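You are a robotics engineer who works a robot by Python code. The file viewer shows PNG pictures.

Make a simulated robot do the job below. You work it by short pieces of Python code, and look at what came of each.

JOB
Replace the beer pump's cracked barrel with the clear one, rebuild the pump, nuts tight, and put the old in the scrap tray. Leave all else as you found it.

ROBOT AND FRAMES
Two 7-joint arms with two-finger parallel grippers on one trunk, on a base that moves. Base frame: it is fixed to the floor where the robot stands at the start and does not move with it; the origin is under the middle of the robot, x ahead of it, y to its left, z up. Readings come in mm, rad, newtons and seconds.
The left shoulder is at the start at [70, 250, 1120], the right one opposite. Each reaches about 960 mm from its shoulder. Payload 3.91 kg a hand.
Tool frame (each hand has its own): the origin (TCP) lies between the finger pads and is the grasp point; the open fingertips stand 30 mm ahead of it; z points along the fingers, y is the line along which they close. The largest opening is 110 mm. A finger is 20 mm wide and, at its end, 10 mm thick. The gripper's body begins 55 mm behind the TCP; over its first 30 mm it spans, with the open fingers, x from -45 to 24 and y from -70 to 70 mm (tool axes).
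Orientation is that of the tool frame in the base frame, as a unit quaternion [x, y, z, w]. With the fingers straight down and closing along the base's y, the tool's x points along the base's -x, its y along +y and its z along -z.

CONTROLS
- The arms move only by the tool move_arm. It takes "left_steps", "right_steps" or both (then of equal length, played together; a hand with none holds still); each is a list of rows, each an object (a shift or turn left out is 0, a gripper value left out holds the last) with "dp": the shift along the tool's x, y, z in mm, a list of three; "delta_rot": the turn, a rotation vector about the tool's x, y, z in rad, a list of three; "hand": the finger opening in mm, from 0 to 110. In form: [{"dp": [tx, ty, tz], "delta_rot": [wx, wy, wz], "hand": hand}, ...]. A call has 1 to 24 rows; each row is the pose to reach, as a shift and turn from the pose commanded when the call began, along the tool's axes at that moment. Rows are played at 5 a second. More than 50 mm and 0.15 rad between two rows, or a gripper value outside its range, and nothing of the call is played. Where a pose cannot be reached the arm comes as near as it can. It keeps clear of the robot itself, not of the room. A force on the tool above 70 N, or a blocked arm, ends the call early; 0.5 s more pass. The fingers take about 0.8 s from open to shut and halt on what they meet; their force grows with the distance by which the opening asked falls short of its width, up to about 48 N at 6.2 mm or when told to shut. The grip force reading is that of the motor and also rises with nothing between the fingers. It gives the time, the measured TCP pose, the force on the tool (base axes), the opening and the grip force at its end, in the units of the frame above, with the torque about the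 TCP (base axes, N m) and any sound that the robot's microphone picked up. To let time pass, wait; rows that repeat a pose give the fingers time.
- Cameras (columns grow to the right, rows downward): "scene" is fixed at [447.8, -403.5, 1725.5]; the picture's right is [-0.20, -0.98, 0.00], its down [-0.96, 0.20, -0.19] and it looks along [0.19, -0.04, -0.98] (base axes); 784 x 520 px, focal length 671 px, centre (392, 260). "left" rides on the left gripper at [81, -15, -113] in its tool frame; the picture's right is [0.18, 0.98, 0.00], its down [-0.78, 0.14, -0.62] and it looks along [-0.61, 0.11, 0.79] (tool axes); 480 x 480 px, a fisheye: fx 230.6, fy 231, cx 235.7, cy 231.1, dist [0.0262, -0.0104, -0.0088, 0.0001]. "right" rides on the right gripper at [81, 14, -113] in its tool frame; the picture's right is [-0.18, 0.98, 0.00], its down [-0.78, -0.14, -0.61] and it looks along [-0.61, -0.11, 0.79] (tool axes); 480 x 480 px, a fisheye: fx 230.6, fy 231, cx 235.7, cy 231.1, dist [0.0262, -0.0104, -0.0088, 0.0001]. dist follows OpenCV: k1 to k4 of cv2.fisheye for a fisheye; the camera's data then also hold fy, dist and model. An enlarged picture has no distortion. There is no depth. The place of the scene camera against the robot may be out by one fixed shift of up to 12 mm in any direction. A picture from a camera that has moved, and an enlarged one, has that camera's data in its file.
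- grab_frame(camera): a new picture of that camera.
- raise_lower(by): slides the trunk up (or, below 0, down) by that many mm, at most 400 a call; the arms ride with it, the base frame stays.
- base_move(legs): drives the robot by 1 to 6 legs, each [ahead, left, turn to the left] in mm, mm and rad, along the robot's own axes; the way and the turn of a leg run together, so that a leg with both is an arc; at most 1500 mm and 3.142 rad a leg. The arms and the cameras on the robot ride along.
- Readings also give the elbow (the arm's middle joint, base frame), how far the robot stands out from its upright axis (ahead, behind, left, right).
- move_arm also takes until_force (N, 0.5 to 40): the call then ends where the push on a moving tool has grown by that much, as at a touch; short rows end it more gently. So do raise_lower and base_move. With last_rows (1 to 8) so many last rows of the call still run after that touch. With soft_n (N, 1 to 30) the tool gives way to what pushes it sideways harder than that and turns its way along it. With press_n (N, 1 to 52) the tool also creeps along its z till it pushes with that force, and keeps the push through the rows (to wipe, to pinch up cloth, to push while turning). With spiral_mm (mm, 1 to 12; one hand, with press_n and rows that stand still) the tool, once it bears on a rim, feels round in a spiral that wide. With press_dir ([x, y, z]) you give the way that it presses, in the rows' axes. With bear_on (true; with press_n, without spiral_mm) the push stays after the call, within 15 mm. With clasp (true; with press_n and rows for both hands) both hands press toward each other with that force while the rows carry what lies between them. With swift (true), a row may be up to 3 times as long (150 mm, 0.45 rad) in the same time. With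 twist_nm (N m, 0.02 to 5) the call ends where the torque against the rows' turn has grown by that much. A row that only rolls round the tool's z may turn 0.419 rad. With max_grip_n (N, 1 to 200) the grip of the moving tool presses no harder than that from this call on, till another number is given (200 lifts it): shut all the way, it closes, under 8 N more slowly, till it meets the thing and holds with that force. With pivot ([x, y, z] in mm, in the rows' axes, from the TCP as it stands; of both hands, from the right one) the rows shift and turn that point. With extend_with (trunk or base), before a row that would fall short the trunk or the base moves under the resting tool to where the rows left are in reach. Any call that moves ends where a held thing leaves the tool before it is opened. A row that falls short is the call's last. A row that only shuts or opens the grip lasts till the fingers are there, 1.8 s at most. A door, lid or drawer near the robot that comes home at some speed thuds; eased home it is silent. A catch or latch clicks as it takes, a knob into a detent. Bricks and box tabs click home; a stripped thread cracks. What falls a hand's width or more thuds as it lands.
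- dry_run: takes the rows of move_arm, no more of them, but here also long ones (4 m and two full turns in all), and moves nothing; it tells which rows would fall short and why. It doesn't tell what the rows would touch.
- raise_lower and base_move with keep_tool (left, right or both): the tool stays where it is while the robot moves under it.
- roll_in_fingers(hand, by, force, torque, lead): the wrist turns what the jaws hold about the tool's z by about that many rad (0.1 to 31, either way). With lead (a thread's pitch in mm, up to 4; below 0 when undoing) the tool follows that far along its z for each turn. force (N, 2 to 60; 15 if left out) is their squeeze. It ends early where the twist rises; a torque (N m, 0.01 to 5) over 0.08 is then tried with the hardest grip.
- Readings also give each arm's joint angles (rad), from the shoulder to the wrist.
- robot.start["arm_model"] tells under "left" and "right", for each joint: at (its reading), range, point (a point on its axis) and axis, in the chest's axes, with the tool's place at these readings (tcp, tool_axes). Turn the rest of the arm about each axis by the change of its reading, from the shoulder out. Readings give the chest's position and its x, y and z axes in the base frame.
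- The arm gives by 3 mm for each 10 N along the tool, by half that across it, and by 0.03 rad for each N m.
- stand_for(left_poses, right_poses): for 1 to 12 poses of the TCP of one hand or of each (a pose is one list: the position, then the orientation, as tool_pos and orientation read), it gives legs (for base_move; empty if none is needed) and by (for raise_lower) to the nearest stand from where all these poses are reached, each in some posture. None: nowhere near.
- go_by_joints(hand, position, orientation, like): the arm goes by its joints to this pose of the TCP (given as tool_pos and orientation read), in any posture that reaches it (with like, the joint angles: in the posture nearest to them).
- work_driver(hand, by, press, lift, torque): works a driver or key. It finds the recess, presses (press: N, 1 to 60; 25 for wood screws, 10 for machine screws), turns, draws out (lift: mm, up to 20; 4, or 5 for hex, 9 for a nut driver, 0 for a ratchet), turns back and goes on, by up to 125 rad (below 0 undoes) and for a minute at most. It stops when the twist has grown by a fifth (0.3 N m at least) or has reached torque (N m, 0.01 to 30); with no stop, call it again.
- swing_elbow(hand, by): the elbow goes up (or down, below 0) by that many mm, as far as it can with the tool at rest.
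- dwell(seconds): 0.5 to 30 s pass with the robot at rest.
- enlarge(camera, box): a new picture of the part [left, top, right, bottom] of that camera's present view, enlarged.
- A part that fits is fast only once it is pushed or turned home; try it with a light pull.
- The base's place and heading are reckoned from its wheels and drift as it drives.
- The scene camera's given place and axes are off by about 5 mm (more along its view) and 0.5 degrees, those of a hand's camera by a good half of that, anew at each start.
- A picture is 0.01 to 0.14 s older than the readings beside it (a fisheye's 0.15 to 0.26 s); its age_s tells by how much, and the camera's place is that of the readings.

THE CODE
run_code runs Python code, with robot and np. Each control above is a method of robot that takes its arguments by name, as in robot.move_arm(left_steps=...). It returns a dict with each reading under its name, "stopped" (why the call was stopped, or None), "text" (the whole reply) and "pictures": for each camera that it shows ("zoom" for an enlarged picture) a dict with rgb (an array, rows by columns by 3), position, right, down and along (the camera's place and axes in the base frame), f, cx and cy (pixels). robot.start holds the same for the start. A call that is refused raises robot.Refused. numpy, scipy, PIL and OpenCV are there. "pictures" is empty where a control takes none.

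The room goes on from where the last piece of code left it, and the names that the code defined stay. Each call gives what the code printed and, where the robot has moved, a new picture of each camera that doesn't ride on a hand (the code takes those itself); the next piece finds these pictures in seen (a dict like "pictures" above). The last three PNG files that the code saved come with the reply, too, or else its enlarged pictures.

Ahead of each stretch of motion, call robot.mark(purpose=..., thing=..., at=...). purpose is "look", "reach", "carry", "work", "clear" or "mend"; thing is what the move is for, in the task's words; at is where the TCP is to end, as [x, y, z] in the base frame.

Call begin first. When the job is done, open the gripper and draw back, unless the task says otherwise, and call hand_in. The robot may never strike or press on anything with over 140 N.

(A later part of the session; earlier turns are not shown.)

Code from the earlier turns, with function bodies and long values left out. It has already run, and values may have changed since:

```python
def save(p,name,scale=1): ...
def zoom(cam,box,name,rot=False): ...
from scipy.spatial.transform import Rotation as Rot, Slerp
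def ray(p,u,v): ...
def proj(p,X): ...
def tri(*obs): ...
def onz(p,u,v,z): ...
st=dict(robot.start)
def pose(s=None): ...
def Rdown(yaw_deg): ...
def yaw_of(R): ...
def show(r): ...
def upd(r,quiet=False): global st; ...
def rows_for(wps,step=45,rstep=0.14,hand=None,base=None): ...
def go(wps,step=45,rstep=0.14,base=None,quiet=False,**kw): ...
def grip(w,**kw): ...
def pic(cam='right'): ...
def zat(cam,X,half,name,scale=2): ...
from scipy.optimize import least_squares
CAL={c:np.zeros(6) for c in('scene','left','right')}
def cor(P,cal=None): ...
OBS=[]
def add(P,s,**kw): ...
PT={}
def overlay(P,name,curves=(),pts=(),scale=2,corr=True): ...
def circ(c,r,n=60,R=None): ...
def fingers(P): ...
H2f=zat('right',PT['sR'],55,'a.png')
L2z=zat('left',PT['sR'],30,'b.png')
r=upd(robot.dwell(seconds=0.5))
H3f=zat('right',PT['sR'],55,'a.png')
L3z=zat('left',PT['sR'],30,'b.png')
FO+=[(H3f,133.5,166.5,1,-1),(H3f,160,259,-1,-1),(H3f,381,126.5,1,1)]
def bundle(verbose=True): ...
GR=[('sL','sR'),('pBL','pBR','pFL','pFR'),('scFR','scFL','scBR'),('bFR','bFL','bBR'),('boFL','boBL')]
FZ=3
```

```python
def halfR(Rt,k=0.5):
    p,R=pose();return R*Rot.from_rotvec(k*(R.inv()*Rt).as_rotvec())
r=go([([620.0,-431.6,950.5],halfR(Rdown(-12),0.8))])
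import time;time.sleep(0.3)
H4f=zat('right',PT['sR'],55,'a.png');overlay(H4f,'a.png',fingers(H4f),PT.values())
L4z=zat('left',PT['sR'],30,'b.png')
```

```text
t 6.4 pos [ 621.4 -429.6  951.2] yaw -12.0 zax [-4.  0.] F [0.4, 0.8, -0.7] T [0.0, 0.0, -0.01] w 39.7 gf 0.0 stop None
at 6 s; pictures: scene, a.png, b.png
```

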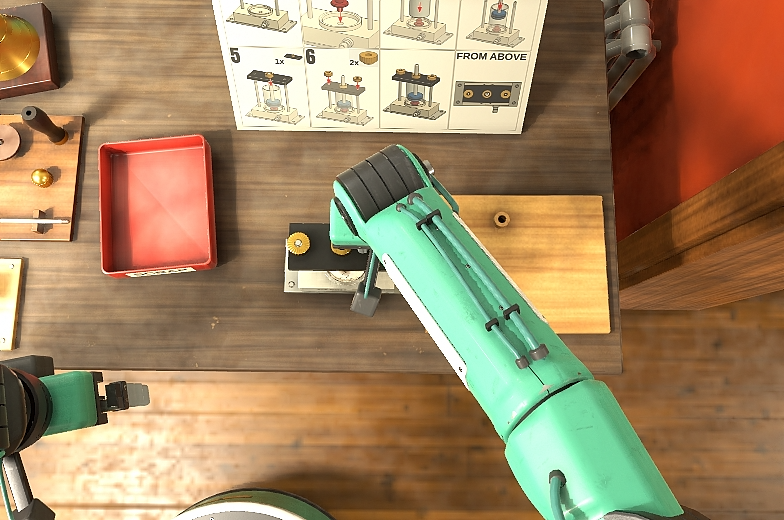

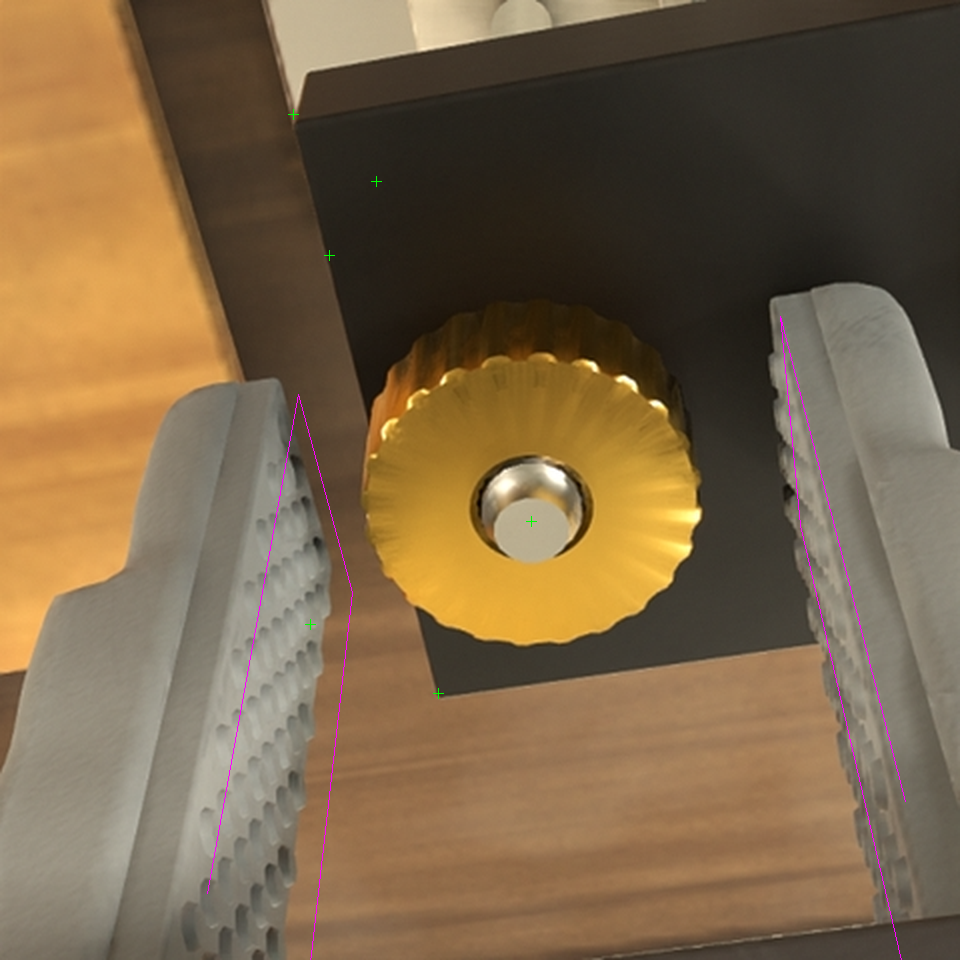

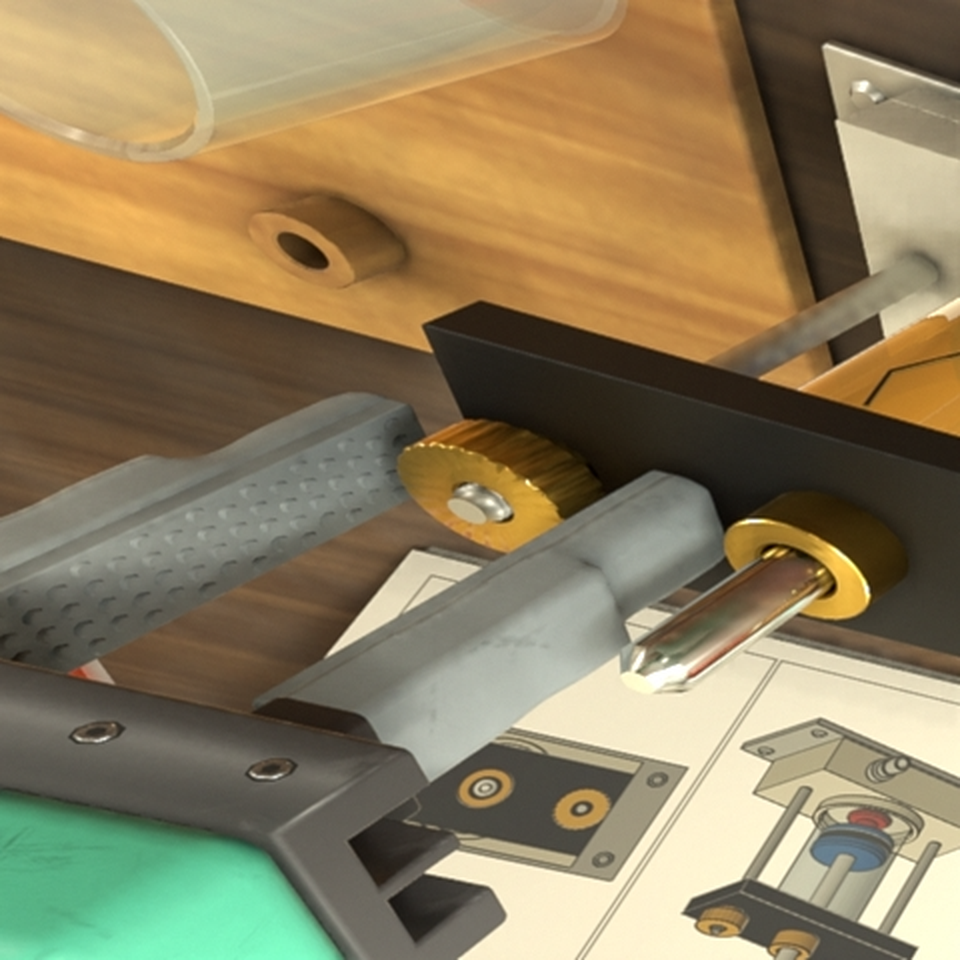

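```python
robot.mark(purpose='work',thing='right nut',at=[620,-431,952])
r=upd(robot.roll_in_fingers(hand='right',by=-6.28,force=20,torque=1.5,lead=-2.0));print(r['text'])
time.sleep(0.3)
H5f=zat('right',PT['sR'],55,'a.png');overlay(H5f,'a.png',fingers(H5f),PT.values())
L5z=zat('left',PT['sR'],30,'b.png')
```

```text
t 19.5 pos [ 619.6 -429.4  953.8] yaw 167.7 zax [8. 1.] F [-0.1, 0.1, 0.0] T [-0.02, 0.01, 0.02] w 40.6 gf 0.1 stop None
clock: 19.5
left_tool_pos: [492.4, -95.6, 1055.7]
left_orientation: [0.0, 1.0, 0.0, -0.002]
left_ft_force: [0.1, -1.0, 0.7]
left_mean force: [0.25, -0.34, -0.02]
left_torque: [0.0, 0.03, -0.01]
left_grip_width: 110.0
left_grip_force: 0.0
left_joint angles: [1.672, 0.089, -1.349, 1.637, -1.454, 1.794, -1.571]
left_elbow: [469.8, 265.5, 1162.7]
right_tool_pos: [619.6, -429.4, 953.8]
right_orientation: [0.994, -0.107, 0.004, -0.001]
right_ft_force: [-0.1, 0.1, 0.0]
right_mean force: [1.1, -0.34, -1.2]
right_torque: [-0.02, 0.01, 0.02]
right_grip_width: 40.6
right_grip_force: 0.1
right_joint angles: [-0.965, 2.21, 0.749, 1.571, 1.927, -1.267, -2.487]
right_elbow: [283.6, -562.1, 1249.9]
trunk travel left (down, up): [-555.0, 385.0]
robot x, y, heading: [-0.6, -1.8, -0.002]
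stands out: [721.0, 290.0, 327.0, 649.0]
chest position: [5.6, -1.3, 1118.9]
chest axes: [[1.0, 0.0, -0.0042], [0.0, 1.0, 0.0018], [0.0042, -0.0018, 1.0]]
fingers rolled: -6.283
strokes: 3
at 19 s; pictures: scene, a.png, b.png
```

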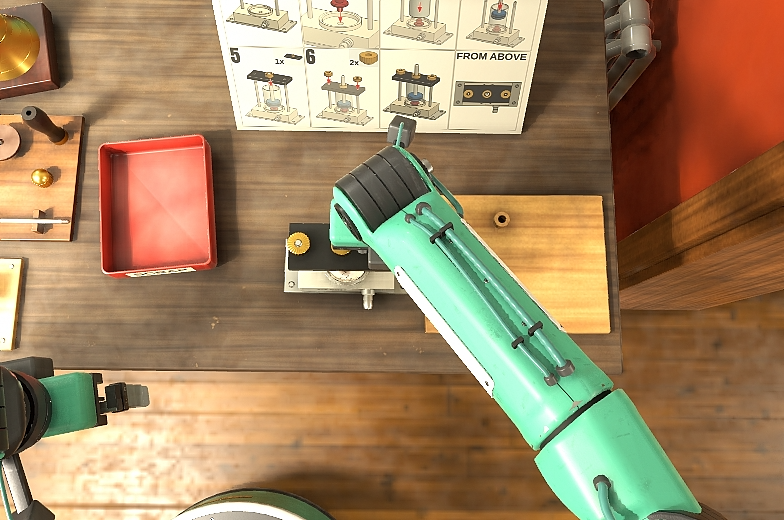

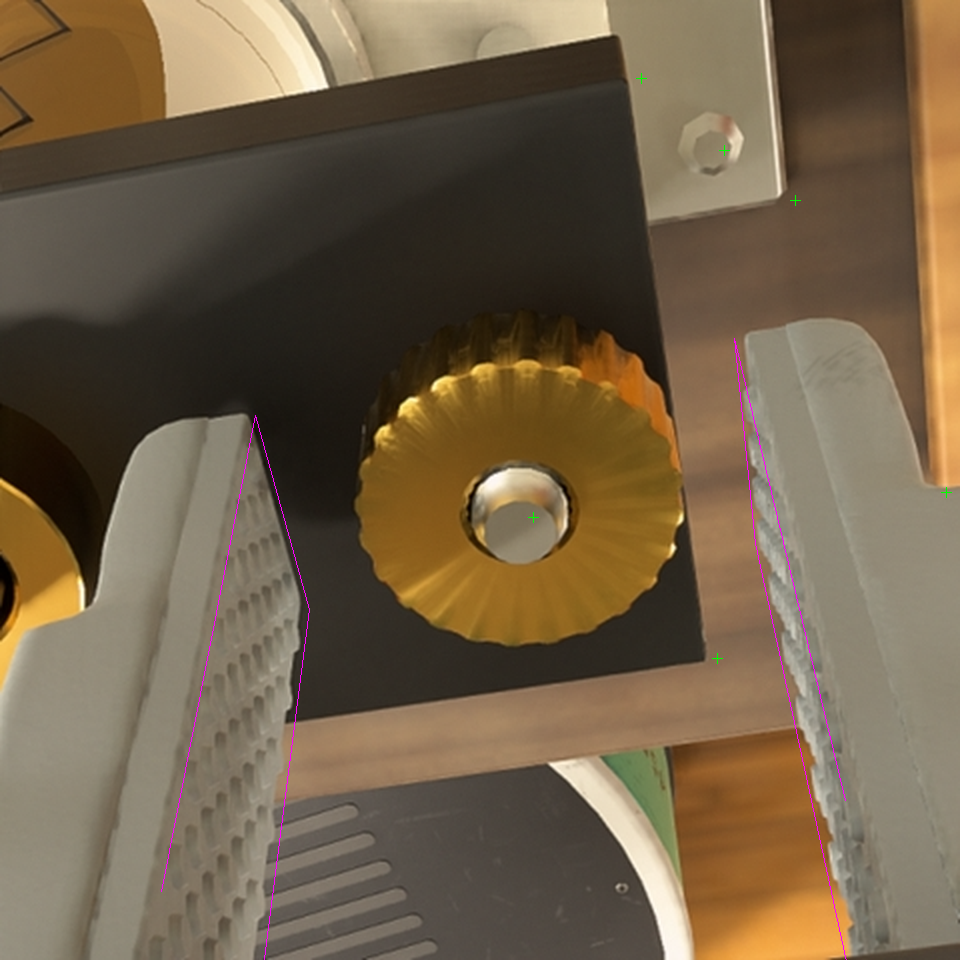

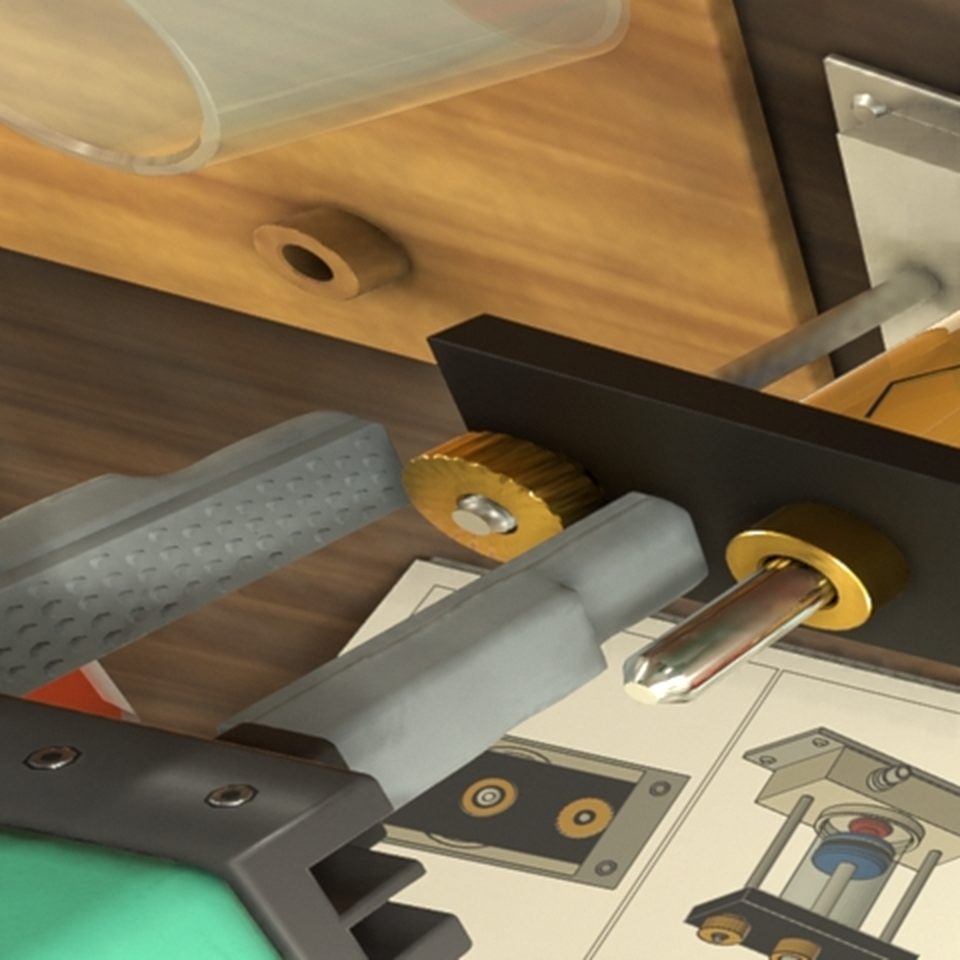

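```python
robot.mark(purpose='work',thing='right nut',at=[620,-431,950])
r=upd(robot.move_arm(right_steps=[dict(dp=[0,0.8,3.5])]))
r=grip(0)
H6f=zat('right',PT['sR'],55,'a.png')
r=upd(robot.move_arm(right_steps=[dict(delta_rot=[0,0,-0.06*i]) for i in (1,2,3)]))
time.sleep(0.3)
H7f=zat('right',PT['sR'],55,'b.png')
L7z=zat('left',PT['sR'],30,'c.png')
```

```text
t 20.0 pos [ 616.6 -431.8  951.7] yaw 167.7 zax [8. 1.] F [0.8, -0.6, -0.7] T [-0.02, -0.02, 0.01] w 40.6 gf 0.0 stop None
t 20.5 pos [ 617.  -431.4  951.5] yaw 167.7 zax [2. 4.] F [0.0, 3.1, 0.7] T [0.06, -0.02, 0.04] w 24.8 gf 48.2 stop None
t 21.4 pos [ 618.  -431.2  950.4] yaw 177.0 zax [10.  2.] F [3.2, 3.4, -0.3] T [0.15, -0.11, -0.36] w 24.8 gf 48.0 stop None
at 21 s; pictures: scene, a.png, b.png, c.png
```

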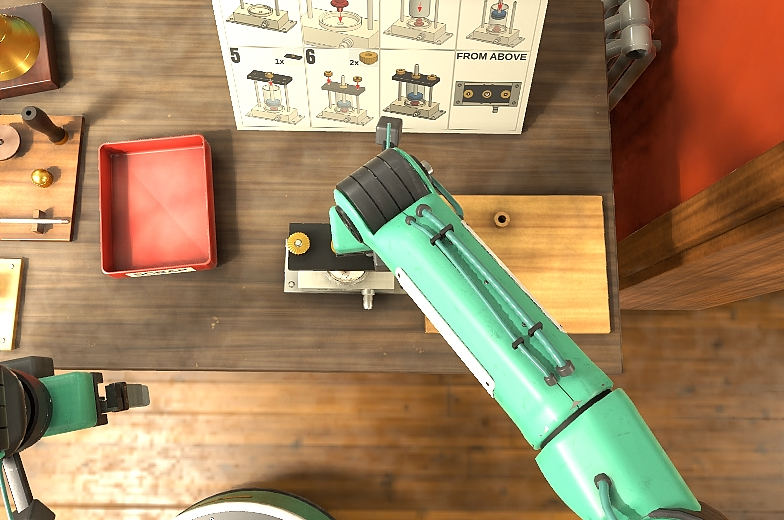

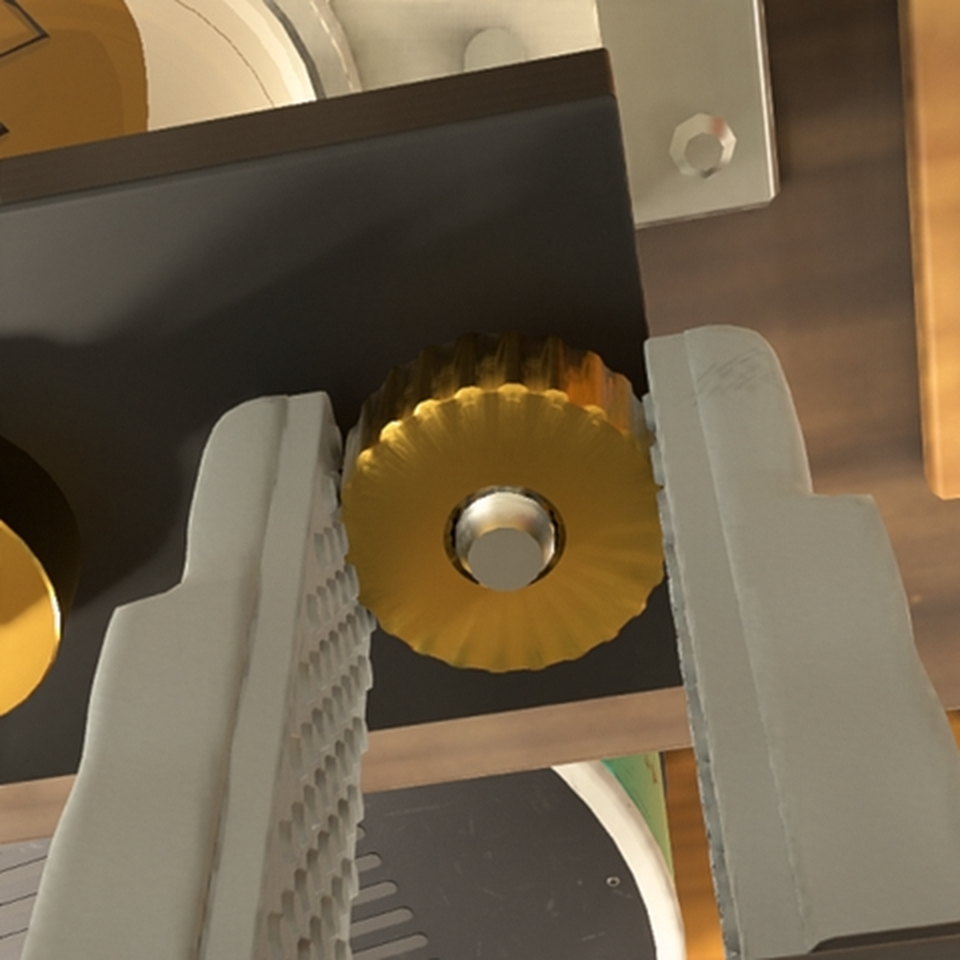

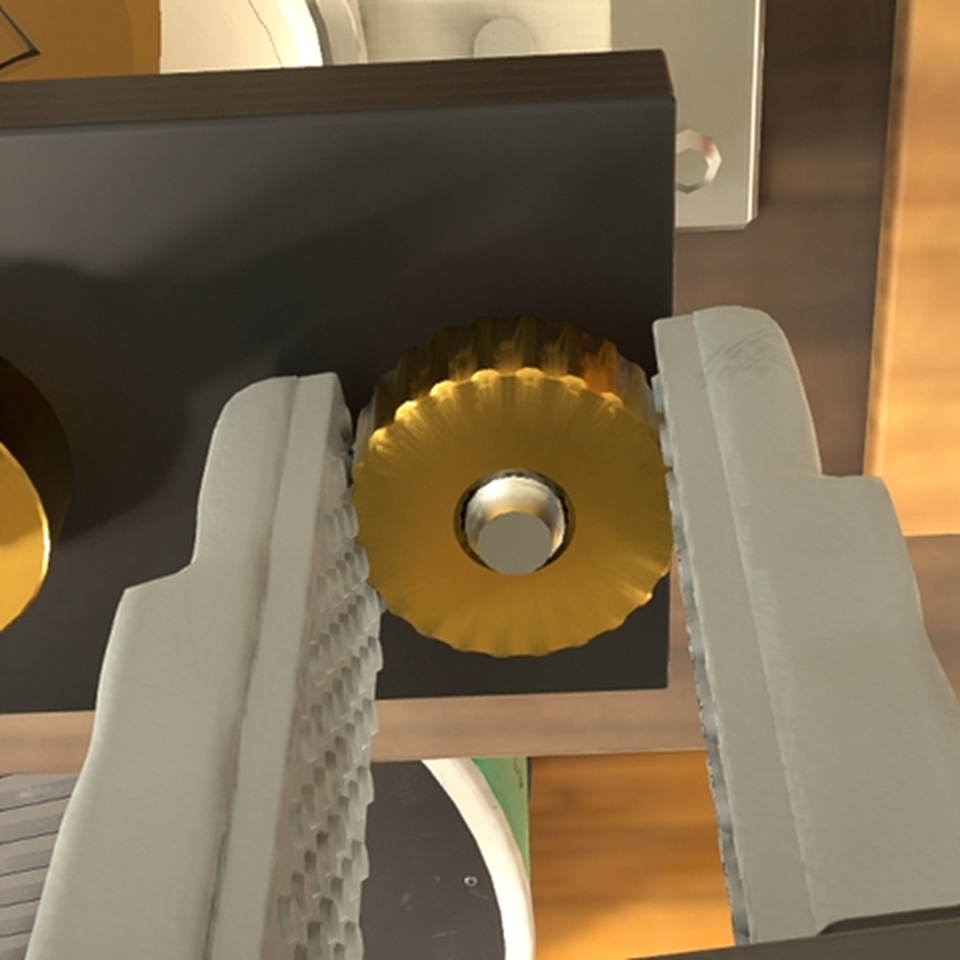

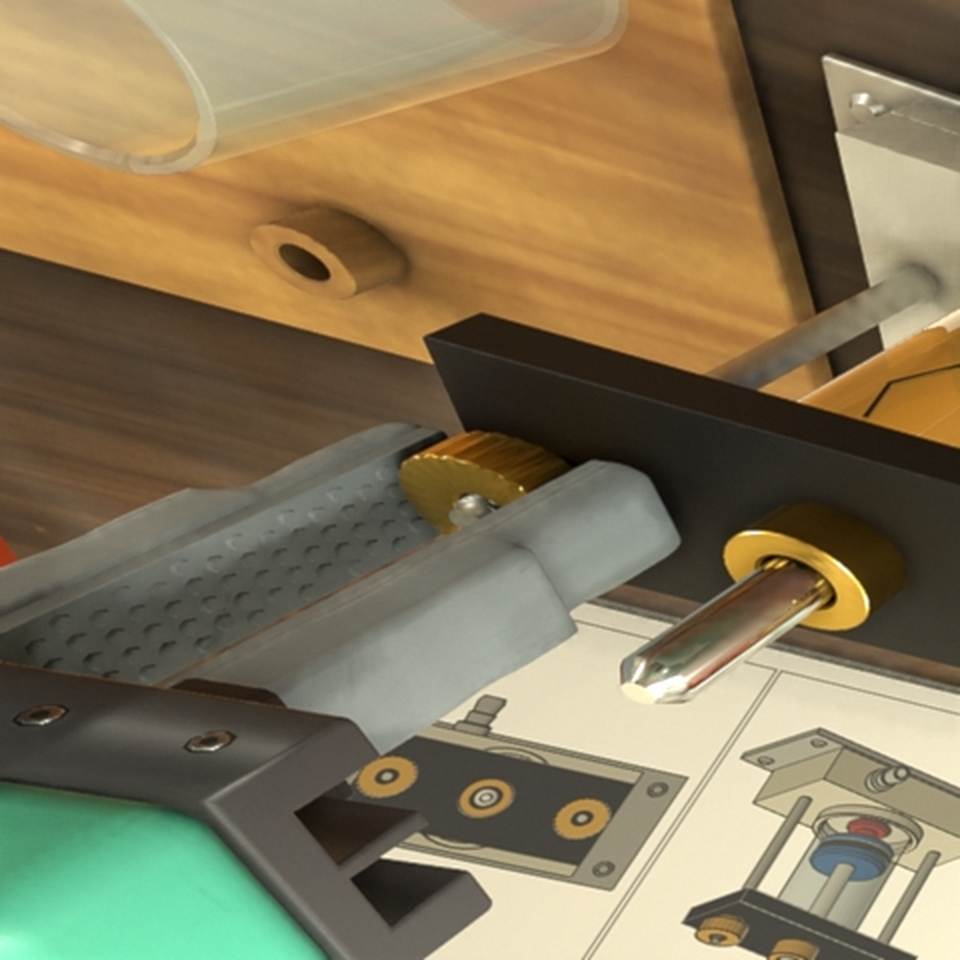

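```python
robot.mark(purpose='work',thing='right nut',at=[619,-431,952])
r=upd(robot.roll_in_fingers(hand='right',by=-6.28,force=50,torque=1.5,lead=-1.5));print(r['text'][-200:],r['right_joint angles'])
time.sleep(0.3)
H8f=zat('right',PT['sR'],55,'a.png')
L8z=zat('left',PT['sR'],30,'b.png')
```

```text
t 38.7 pos [ 619.1 -429.9  955.1] yaw 177.4 zax [8. 6.] F [0.1, 0.8, -0.3] T [-0.01, 0.0, 0.0] w 40.3 gf 0.0 stop None
 -0.002]
stands out: [725.0, 290.0, 326.0, 652.0]
chest position: [5.6, -1.3, 1118.8]
chest axes: [[1.0, 0.0001, -0.0041], [0.0, 1.0, 0.0018], [0.0041, -0.0018, 1.0]]
fingers rolled: -6.283
strokes: 3 [-0.981, 2.194, 0.78, 1.571, 1.915, -1.279, -2.655]
at 39 s; pictures: scene, a.png, b.png
```

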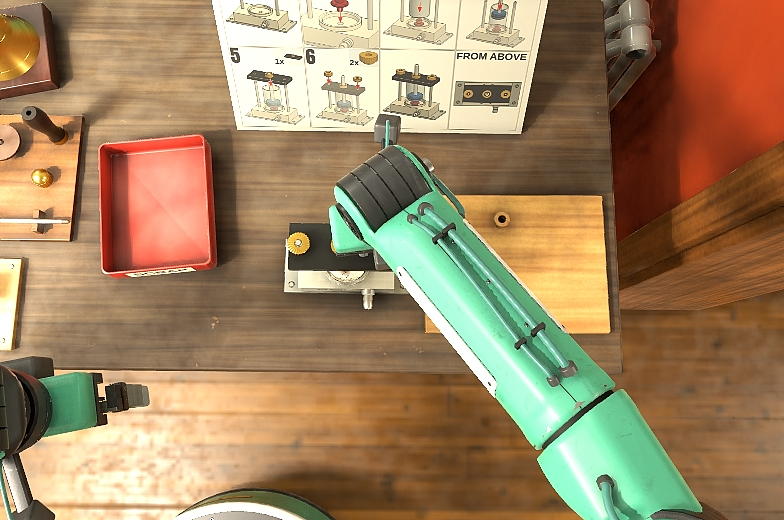

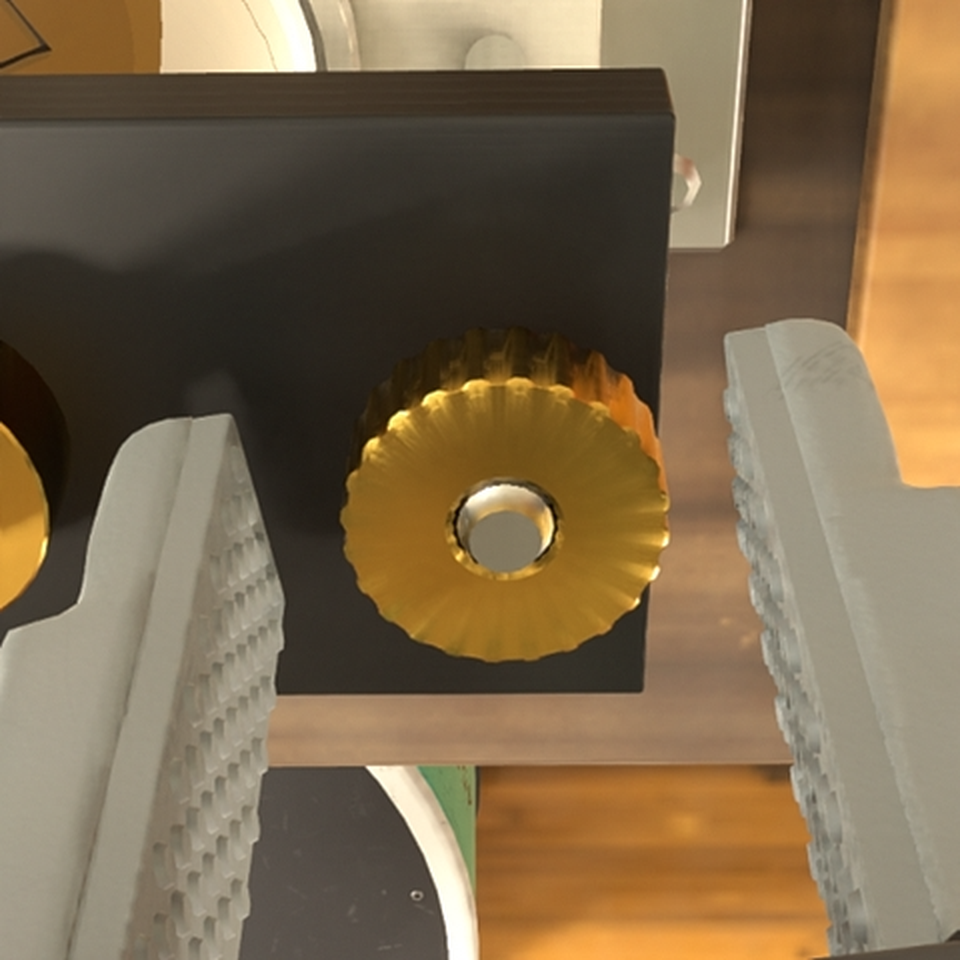

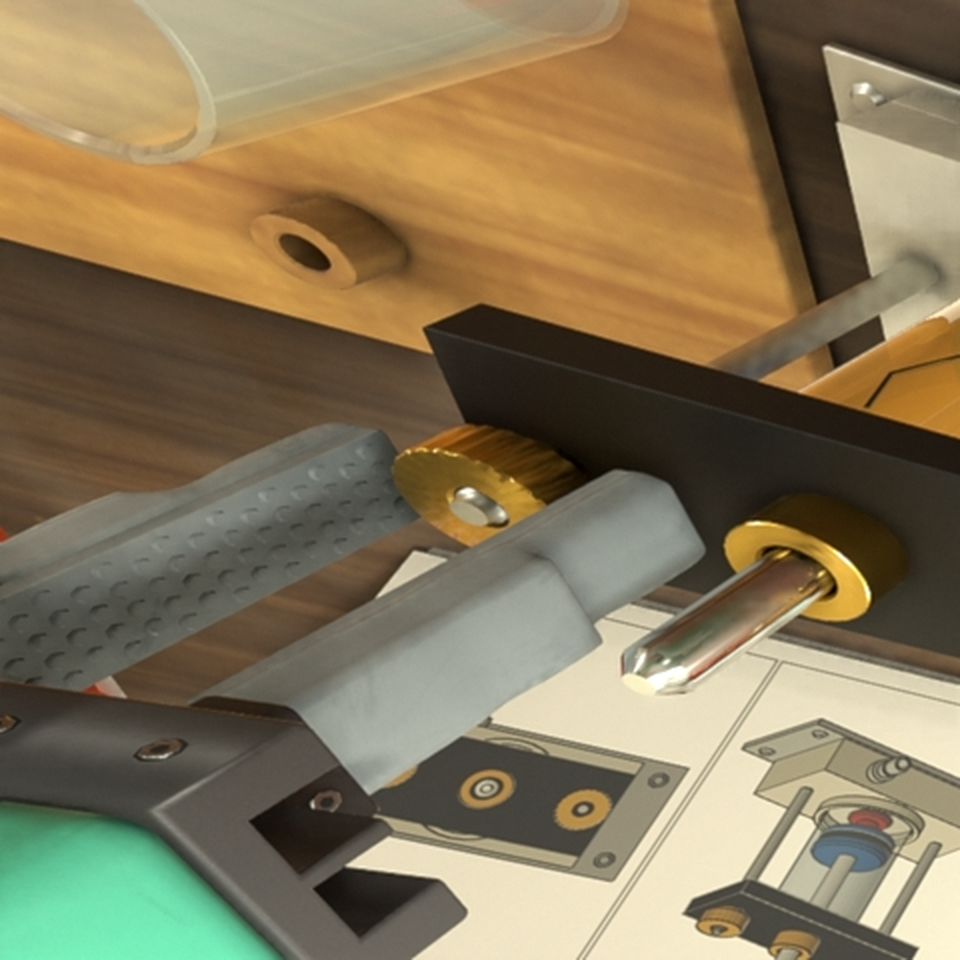

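```python
add(H5f,2,sR=(521,532),pBR=(627,80),pFR=(706,660),scBR=(711,146),bBR=(783,198))
add(H8f,2,sR=(504,542),pBR=(674,116),pFR=(643,691),bBR=(730,247))
robot.mark(purpose='work',thing='right nut',at=[619,-431,960])
r=upd(robot.move_arm(right_steps=[dict(dp=[0,0,1.5])]))
r=upd(robot.roll_in_fingers(hand='right',by=-31,force=25,torque=1.0,lead=-1.35));print(r['text'][-200:],r['right_joint angles'])
time.sleep(0.3)
H9f=zat('right',PT['sR'],55,'a.png')
L9z=zat('left',PT['sR'],30,'b.png')
```

```text
t 39.1 pos [ 619.3 -431.   953.6] yaw 177.4 zax [6. 6.] F [0.3, 0.3, 0.9] T [0.0, -0.01, -0.02] w 40.3 gf 0.1 stop None
t 89.5 pos [ 619.5 -431.4  962.6] yaw 177.8 zax [ 4. 10.] F [0.5, -0.3, 0.2] T [0.02, -0.03, -0.02] w 25.5 gf 21.9 stop it has come off its thread and is still held
hest position: [5.6, -1.3, 1119.2]
chest axes: [[1.0, 0.0, -0.0041], [0.0, 1.0, 0.0018], [0.0041, -0.0018, 1.0]]
fingers rolled: -18.85
strokes: 7
stopped: it has come off its thread and is still held [-0.979, 2.19, 0.796, 1.567, 1.916, -1.302, -2.665]
at 90 s; pictures: scene, a.png, b.png
```

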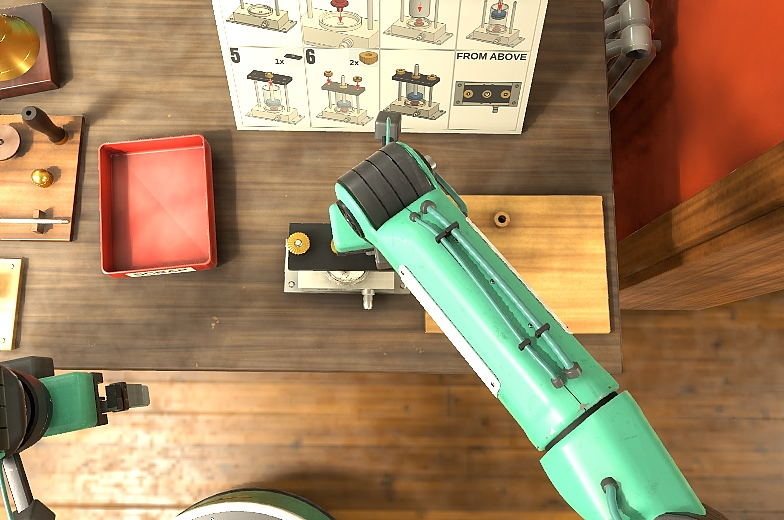

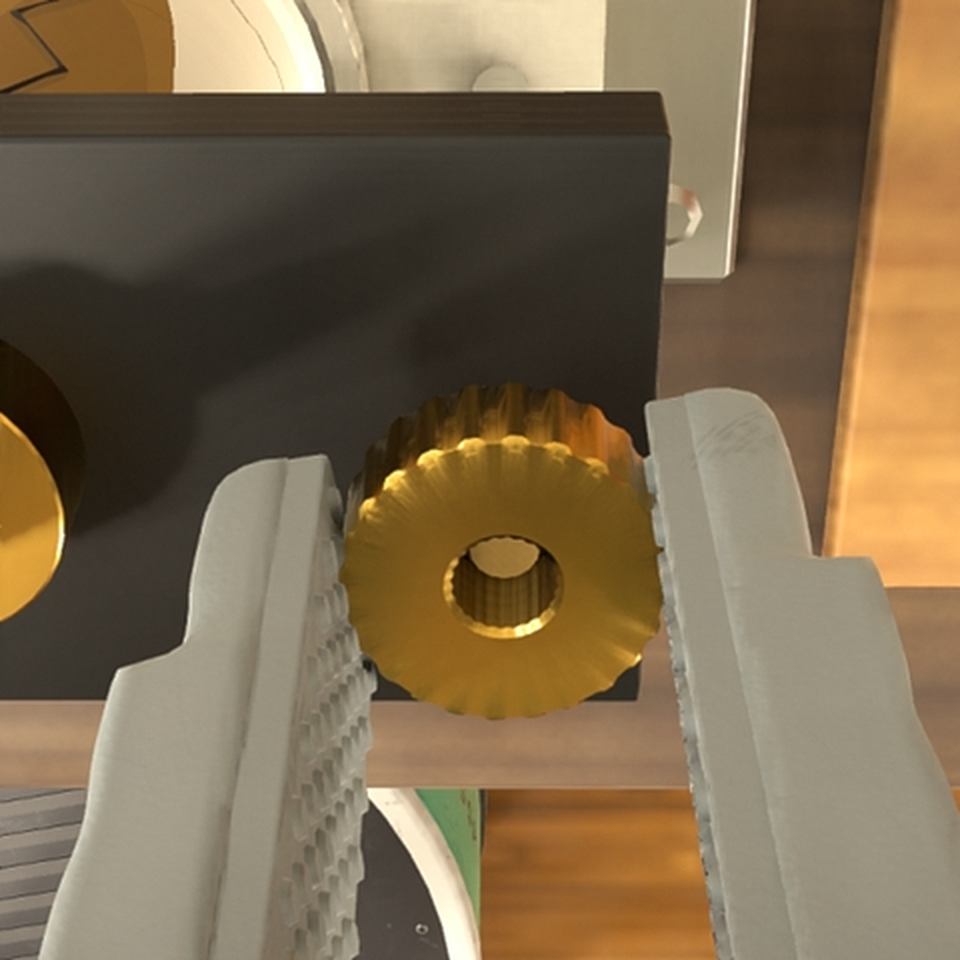

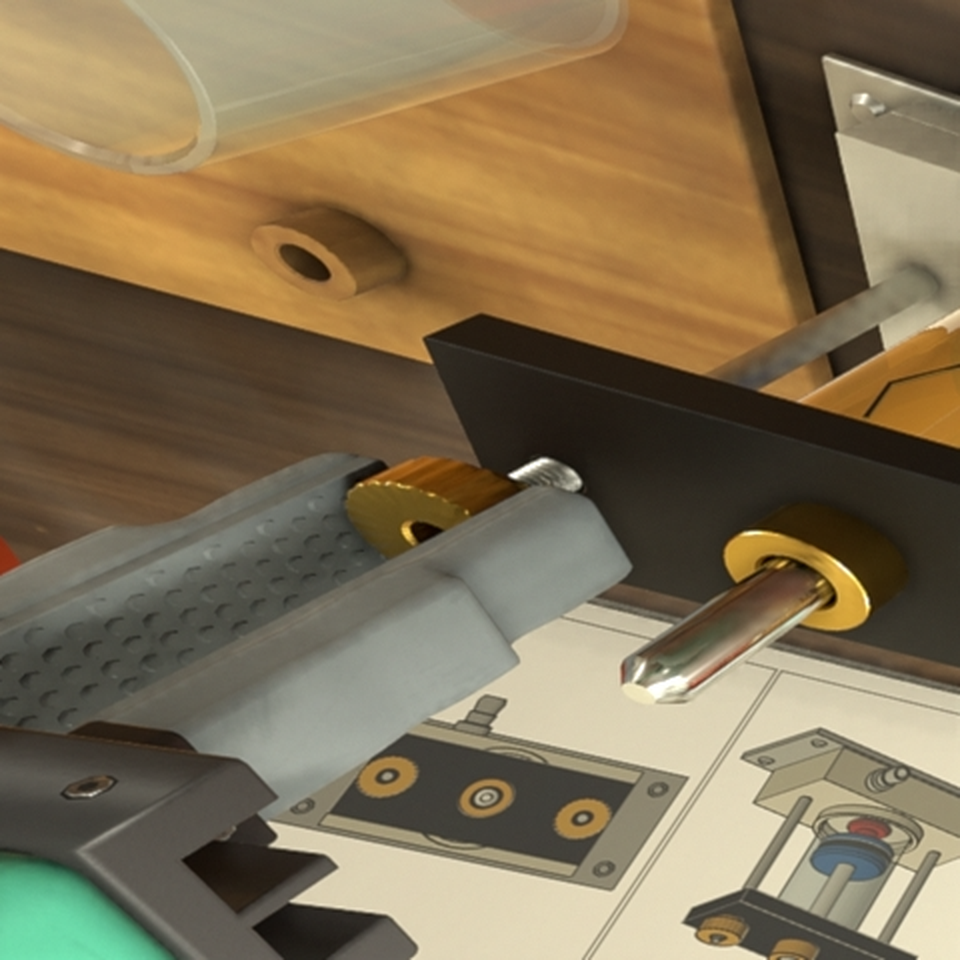

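```python
bundle()
print(np.linalg.norm(PT['sL']-PT['sR']))
e1=PT['boBL']-PT['boFL'];e1[2]=0;e1/=np.linalg.norm(e1);e2=np.array([e1[1],-e1[0],0])
def brd(a,b,z):
    q=PT['boFL']+a*e1+b*e2;q[2]=z;return q
N1=brd(168,62,819);print(N1)
offR=pose()
robot.mark(purpose='carry',thing='right nut',at=N1.tolist())
p,R=pose()
r=go([(p+[0,0,18],R,None,9),(p+[5,-25,30],Rdown(165)),(N1+[0,0,130],Rdown(115)),(N1+[0,0,14],Rdown(78),None,30)])
time.sleep(0.3)
p,R=pose()
H10=zat('right',p+[0,0,-35],110,'a.png');overlay(H10,'a.png',[],PT.values())
```

```text
{'scene': array([   5.29,  -85.82,    6.34, -111.49,   -6.61,  -14.12]), 'left': array([ 6.92,  9.25,  4.56, 54.46,  3.53,  3.66]), 'right': array([ -5.11,  14.47,   4.05, 102.24,   7.43, -14.4 ])} [ 9.44  1.15 30.03  4.82] {0.0: array([  0.49,   0.84,   5.67,   0.95, -40.21,   1.68]), 1.9: array([ 0.74, -0.75, -2.65, -0.82, -0.33, -0.76]), 5.8: array([-4.9 ,  2.95, -0.98,  0.31,  0.13, -0.63]), 19.5: array([ -1.1 ,  -0.26,   0.9 ,  -0.13, -45.43,   0.73]), 38.7: array([ 0.14, -0.81, -0.02, -1.42, -2.17,  0.61])}
bBR [ 625.19 -465.52  790.27] [3.09 1.07 4.25]
bFL [ 591.3  -278.79  790.19] [2.11 2.11 4.25]
bFR [ 556.15 -452.67  790.14] [2.05 0.86 4.24]
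boBL [ 690.01 -497.76  785.94] [2.53 1.25 3.59]
boFL [ 499.17 -463.14  786.  ] [2.3  0.99 3.59]
hold [ 634.7  -597.88  799.19] [2.01 2.05 3.58]
pBL [ 668.3  -316.63  904.02] [1.51 1.77 2.49]
pBR [ 642.61 -449.44  903.86] [0.86 0.68 2.49]
pFL [ 612.03 -305.12  904.04] [1.12 1.61 2.49]
pFR [ 585.47 -438.35  903.97] [1.16 0.62 2.48]
rod [ 631.66 -378.65  956.36] [1.03 0.87 2.27]
sL [ 637.99 -325.83  928.19] [1.1  1.34 2.07]
sR [ 616.95 -429.45  928.22] [0.89 0.63 2.06]
scBR [ 621.6  -456.21  785.24] [2.35 0.81 3.35]
scFL [ 600.61 -289.56  785.2 ] [2.11 1.69 3.35]
scFR [ 569.2  -445.36  785.21] [1.99 0.93 3.34]
shR [ 753.53 -656.07  779.33] [2.92 2.96 4.96]
[('sL', 'scene', 0.83), ('pBL', 'scene', 1.08), ('pBR', 'scene', 2.37), ('pFL', 'scene', 0.64), ('pFR', 'scene', 1.81), ('scFR', 'scene', 0.71), ('scBR', 'scene', 2.04), ('bFL', 'scene', 0.76), ('bBR', 'scene', 6.4), ('boBL', 'scene', 0.68), ('scFR', 'left', 1.16), ('scFL', 'left', 0.86), ('hold', 'left', 2.04), ('boFL', 'left', 0.74), ('sL', 'left', 3.08), ('sR', 'left', 1.06), ('rod', 'left', 1.52), ('pFR', 'left', 5.01), ('pFL', 'left', 3.76), ('bFR', 'left', 4.1), ('hold', 'left', 2.52), ('shR', 'left', 2.11), ('hold', 'right', 0.77), ('boFL', 'right', 1.1), ('boBL', 'right', 1.06), ('bFR', 'right', 2.39), ('bBR', 'right', 1.73), ('pFR', 'right', 0.66), ('pFL', 'right', 3.33), ('pBL', 'right', 1.71), ('scFR', 'right', 0.67), ('bFR', 'right', 1.1), ('bFL', 'right', 1.47), ('sR', 'right', 0.67), ('bBR', 'right', 4.61), ('hold', 'right', 1.58), ('boFL', 'right', 1.46), ('rod', 'left', 0.69), ('pFR', 'left', 5.21), ('hold', 'left', 2.69), ('bFR', 'left', 4.31), ('pBR', 'right', 1.7), ('pFR', 'right', 1.36), ('scBR', 'right', 12.75), ('bBR', 'right', 25.8), ('pBR', 'right', 0.82), ('bBR', 'right', 30.9), ('fing', 'right',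 0.62), ('fing', 'right', 1.0), ('fing', 'right', 1.53), ('fing', 'left', 1.79), ('fing', 'left', 2.18), ('fing', 'left', 1.29), ('fing', 'right', 0.89)]
105.7326258206244
[ 653.41 -554.13  819.  ]
t 90.6 pos [ 623.  -451.9  988.9] yaw 167.6 zax [2. 2.] F [0.0, 0.0, -1.3] T [0.04, 0.02, 0.01] w 0.0 gf 32.6 stop stopped in row 4 (right hand): the held thing left the tool; the commanded pose is now the measured one
at 91 s; pictures: scene, a.png
```

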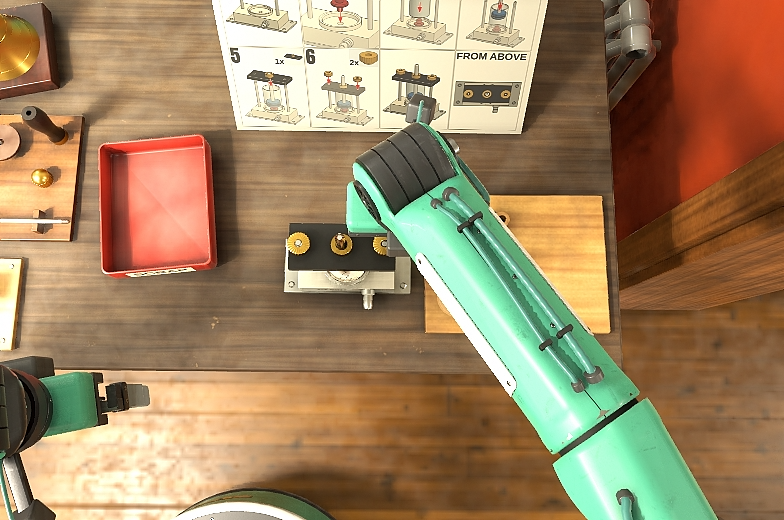

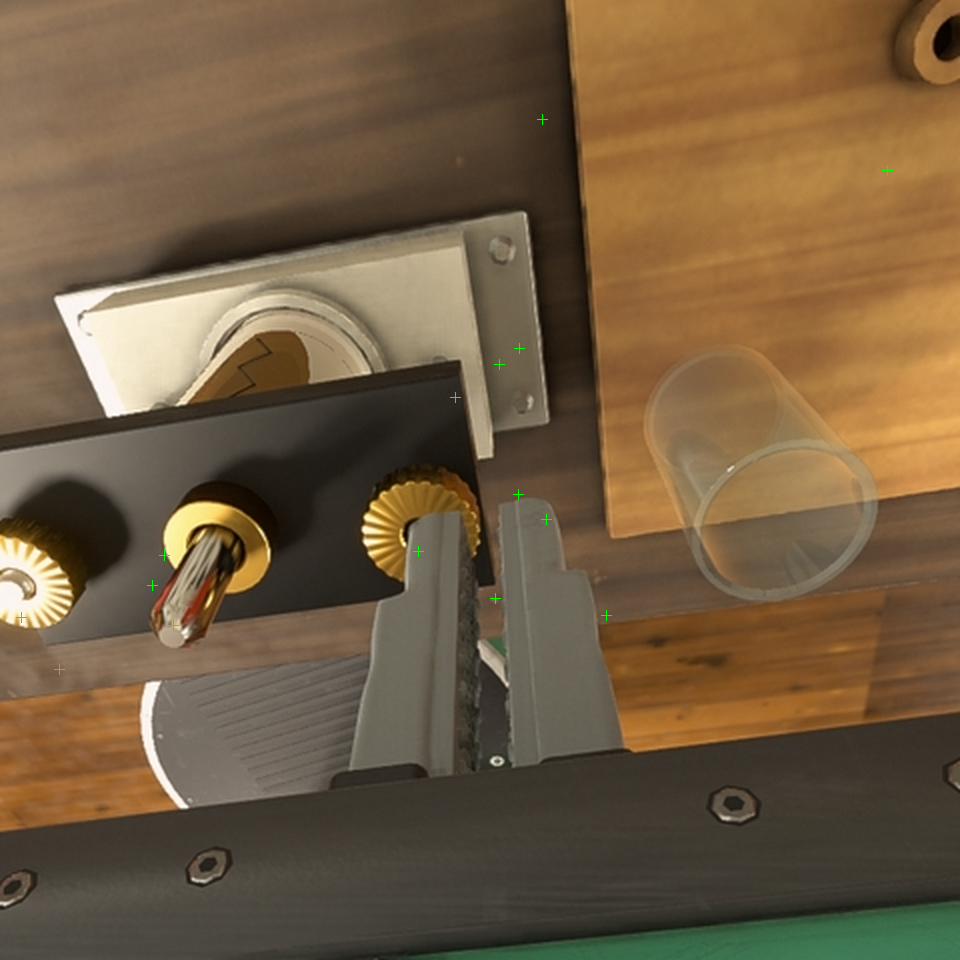

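```python
print(st['text'])
OBS[:]=[(({'scBR':'scFR','bBR':'bFR'}.get(k,k) if (P is H5f or P is H8f) else k),P,u,v) for k,P,u,v in OBS]
add(H10,2,rod=(172,634),pBR=(461,374),pFR=(493,585),scBR=(501,249),scFR=(521,402),bBR=(526,211),bFR=(549,423),boFL=(611,538))
for c in CAL: CAL[c]=np.zeros(6)
PT.clear()
bundle();print(np.linalg.norm(PT['sL']-PT['sR']))
L10z=zat('left',PT['sR'],30,'a.png')
H10f=zat('right',PT['sR'],40,'b.png')
SP2=zoom('scene',[270,200,430,320],'c.png')
```

```text
clock: 90.6
left_tool_pos: [492.3, -95.8, 1055.8]
left_orientation: [0.0, 1.0, 0.0, -0.002]
left_ft_force: [0.5, -0.8, -0.3]
left_torque: [0.0, 0.0, 0.01]
left_grip_width: 110.0
left_grip_force: 0.2
left_joint angles: [1.672, 0.089, -1.349, 1.637, -1.456, 1.794, -1.569]
left_elbow: [469.8, 265.5, 1162.7]
right_tool_pos: [623.0, -451.9, 988.9]
right_orientation: [0.994, -0.108, 0.001, -0.001]
right_ft_force: [0.0, 0.0, -1.3]
right_torque: [0.04, 0.02, 0.01]
right_grip_width: 0.0
right_grip_force: 32.6
right_joint angles: [-0.93, 2.187, 0.78, 1.518, 1.943, -1.356, -2.545]
right_elbow: [270.8, -564.8, 1252.4]
right joints allow a turn about the tool's z of: [5.76, -0.349]
trunk travel left (down, up): [-555.0, 385.0]
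robot x, y, heading: [-0.5, -1.8, -0.002]
stands out: [725.0, 290.0, 326.0, 653.0]
chest position: [5.5, -1.5, 1119.2]
chest axes: [[1.0, 0.0, -0.004], [0.0, 1.0, 0.0019], [0.004, -0.0019, 1.0]]
stopped in row 4 (right hand): the held thing left the tool; the commanded pose is now the measured one
{'scene': array([-6.44, -3.14, -6.12, -5.63,  9.9 , -7.44]), 'left': array([ 1.21, -1.36,  4.25, -2.06,  3.28,  3.06]), 'right': array([-4.35, -0.79,  1.46,  8.05,  1.29, -4.1 ])} [ 9.73  0.97 29.85  3.79] {0.0: array([-0.27,  0.23, -0.13,  0.36,  1.44, -0.59]), 1.9: array([ 0.18, -0.34,  0.35,  0.31, -0.3 , -0.44]), 5.8: array([ 0.15,  0.8 ,  0.03,  0.17, -0.21, -0.02]), 19.5: array([-0.04, -0.52, -0.12, -0.75,  0.9 , -0.18]), 38.7: array([ 0.36, -1.5 , -0.08, -0.16,  0.3 , -0.24]), 90.6: array([-0.42,  0.8 ,  0.06,  0.76, -0.98,  8.16])}
bBR [ 650.81 -476.06  778.5 ] [0.59 0.71 1.82]
bFL [ 610.53 -282.77  778.48] [0.74 1.08 1.82]
bFR [ 573.72 -459.64  778.48] [0.49 0.55 1.81]
boBL [ 711.7  -508.06  782.84] [0.93 0.88 1.94]
boFL [ 514.67 -468.74  782.8 ] [0.71 0.63 1.93]
hold [ 651.09 -608.72  798.1 ] [0.88 1.21 2.02]
pBL [ 672.61 -320.02  913.82] [0.7  0.86 1.12]
pBR [ 645.23 -450.38  913.79] [0.43 0.54 1.11]
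pFL [ 615.74 -308.49  913.82] [0.61 0.85 1.12]
pFR [ 588.49 -438.35  913.81] [0.42 0.5  1.11]
rod [ 631.39 -379.26  962.27] [0.5  0.61 1.13]
sL [ 641.21 -327.95  932.48] [0.6  0.79 1.09]
sR [ 619.73 -430.69  932.53] [0.39 0.5  1.07]
scBR [ 642.4  -463.8   779.61] [0.56 0.74 1.83]
scFL [ 619.29 -294.95  779.63] [0.73 1.   1.83]
scFR [ 586.48 -451.86  779.62] [0.49 0.57 1.83]
shR [ 778.43 -673.81  776.87] [1.81 1.98 3.69]
[('scBR', 'scene', 0.68), ('bFR', 'scene', 0.62), ('scFR', 'left', 1.62), ('scFL', 'left', 1.23), ('boFL', 'left', 2.63), ('sL', 'left', 1.09), ('sR', 'left', 1.02), ('pFR', 'left', 1.2), ('scFR', 'left', 1.94), ('shR', 'left', 0.72), ('scFR', 'right', 0.93), ('boFL', 'right', 0.76), ('boBL', 'right', 0.81), ('bBR', 'right', 0.77), ('scFR', 'right', 0.68), ('boBL', 'right', 0.74), ('bBR', 'right', 0.76), ('sR', 'left', 0.73), ('rod', 'left', 0.91), ('pFR', 'left', 1.39), ('bFR', 'left', 0.66), ('pBR', 'right', 1.3), ('bBR', 'right', 0.66), ('fing', 'right', 1.0), ('fing', 'right', 0.81), ('fing', 'right', 0.68), ('fing', 'left', 1.25), ('fing', 'left', 1.43)]
104.95895063288935
at 91 s; pictures: a.png, b.png, c.png
```

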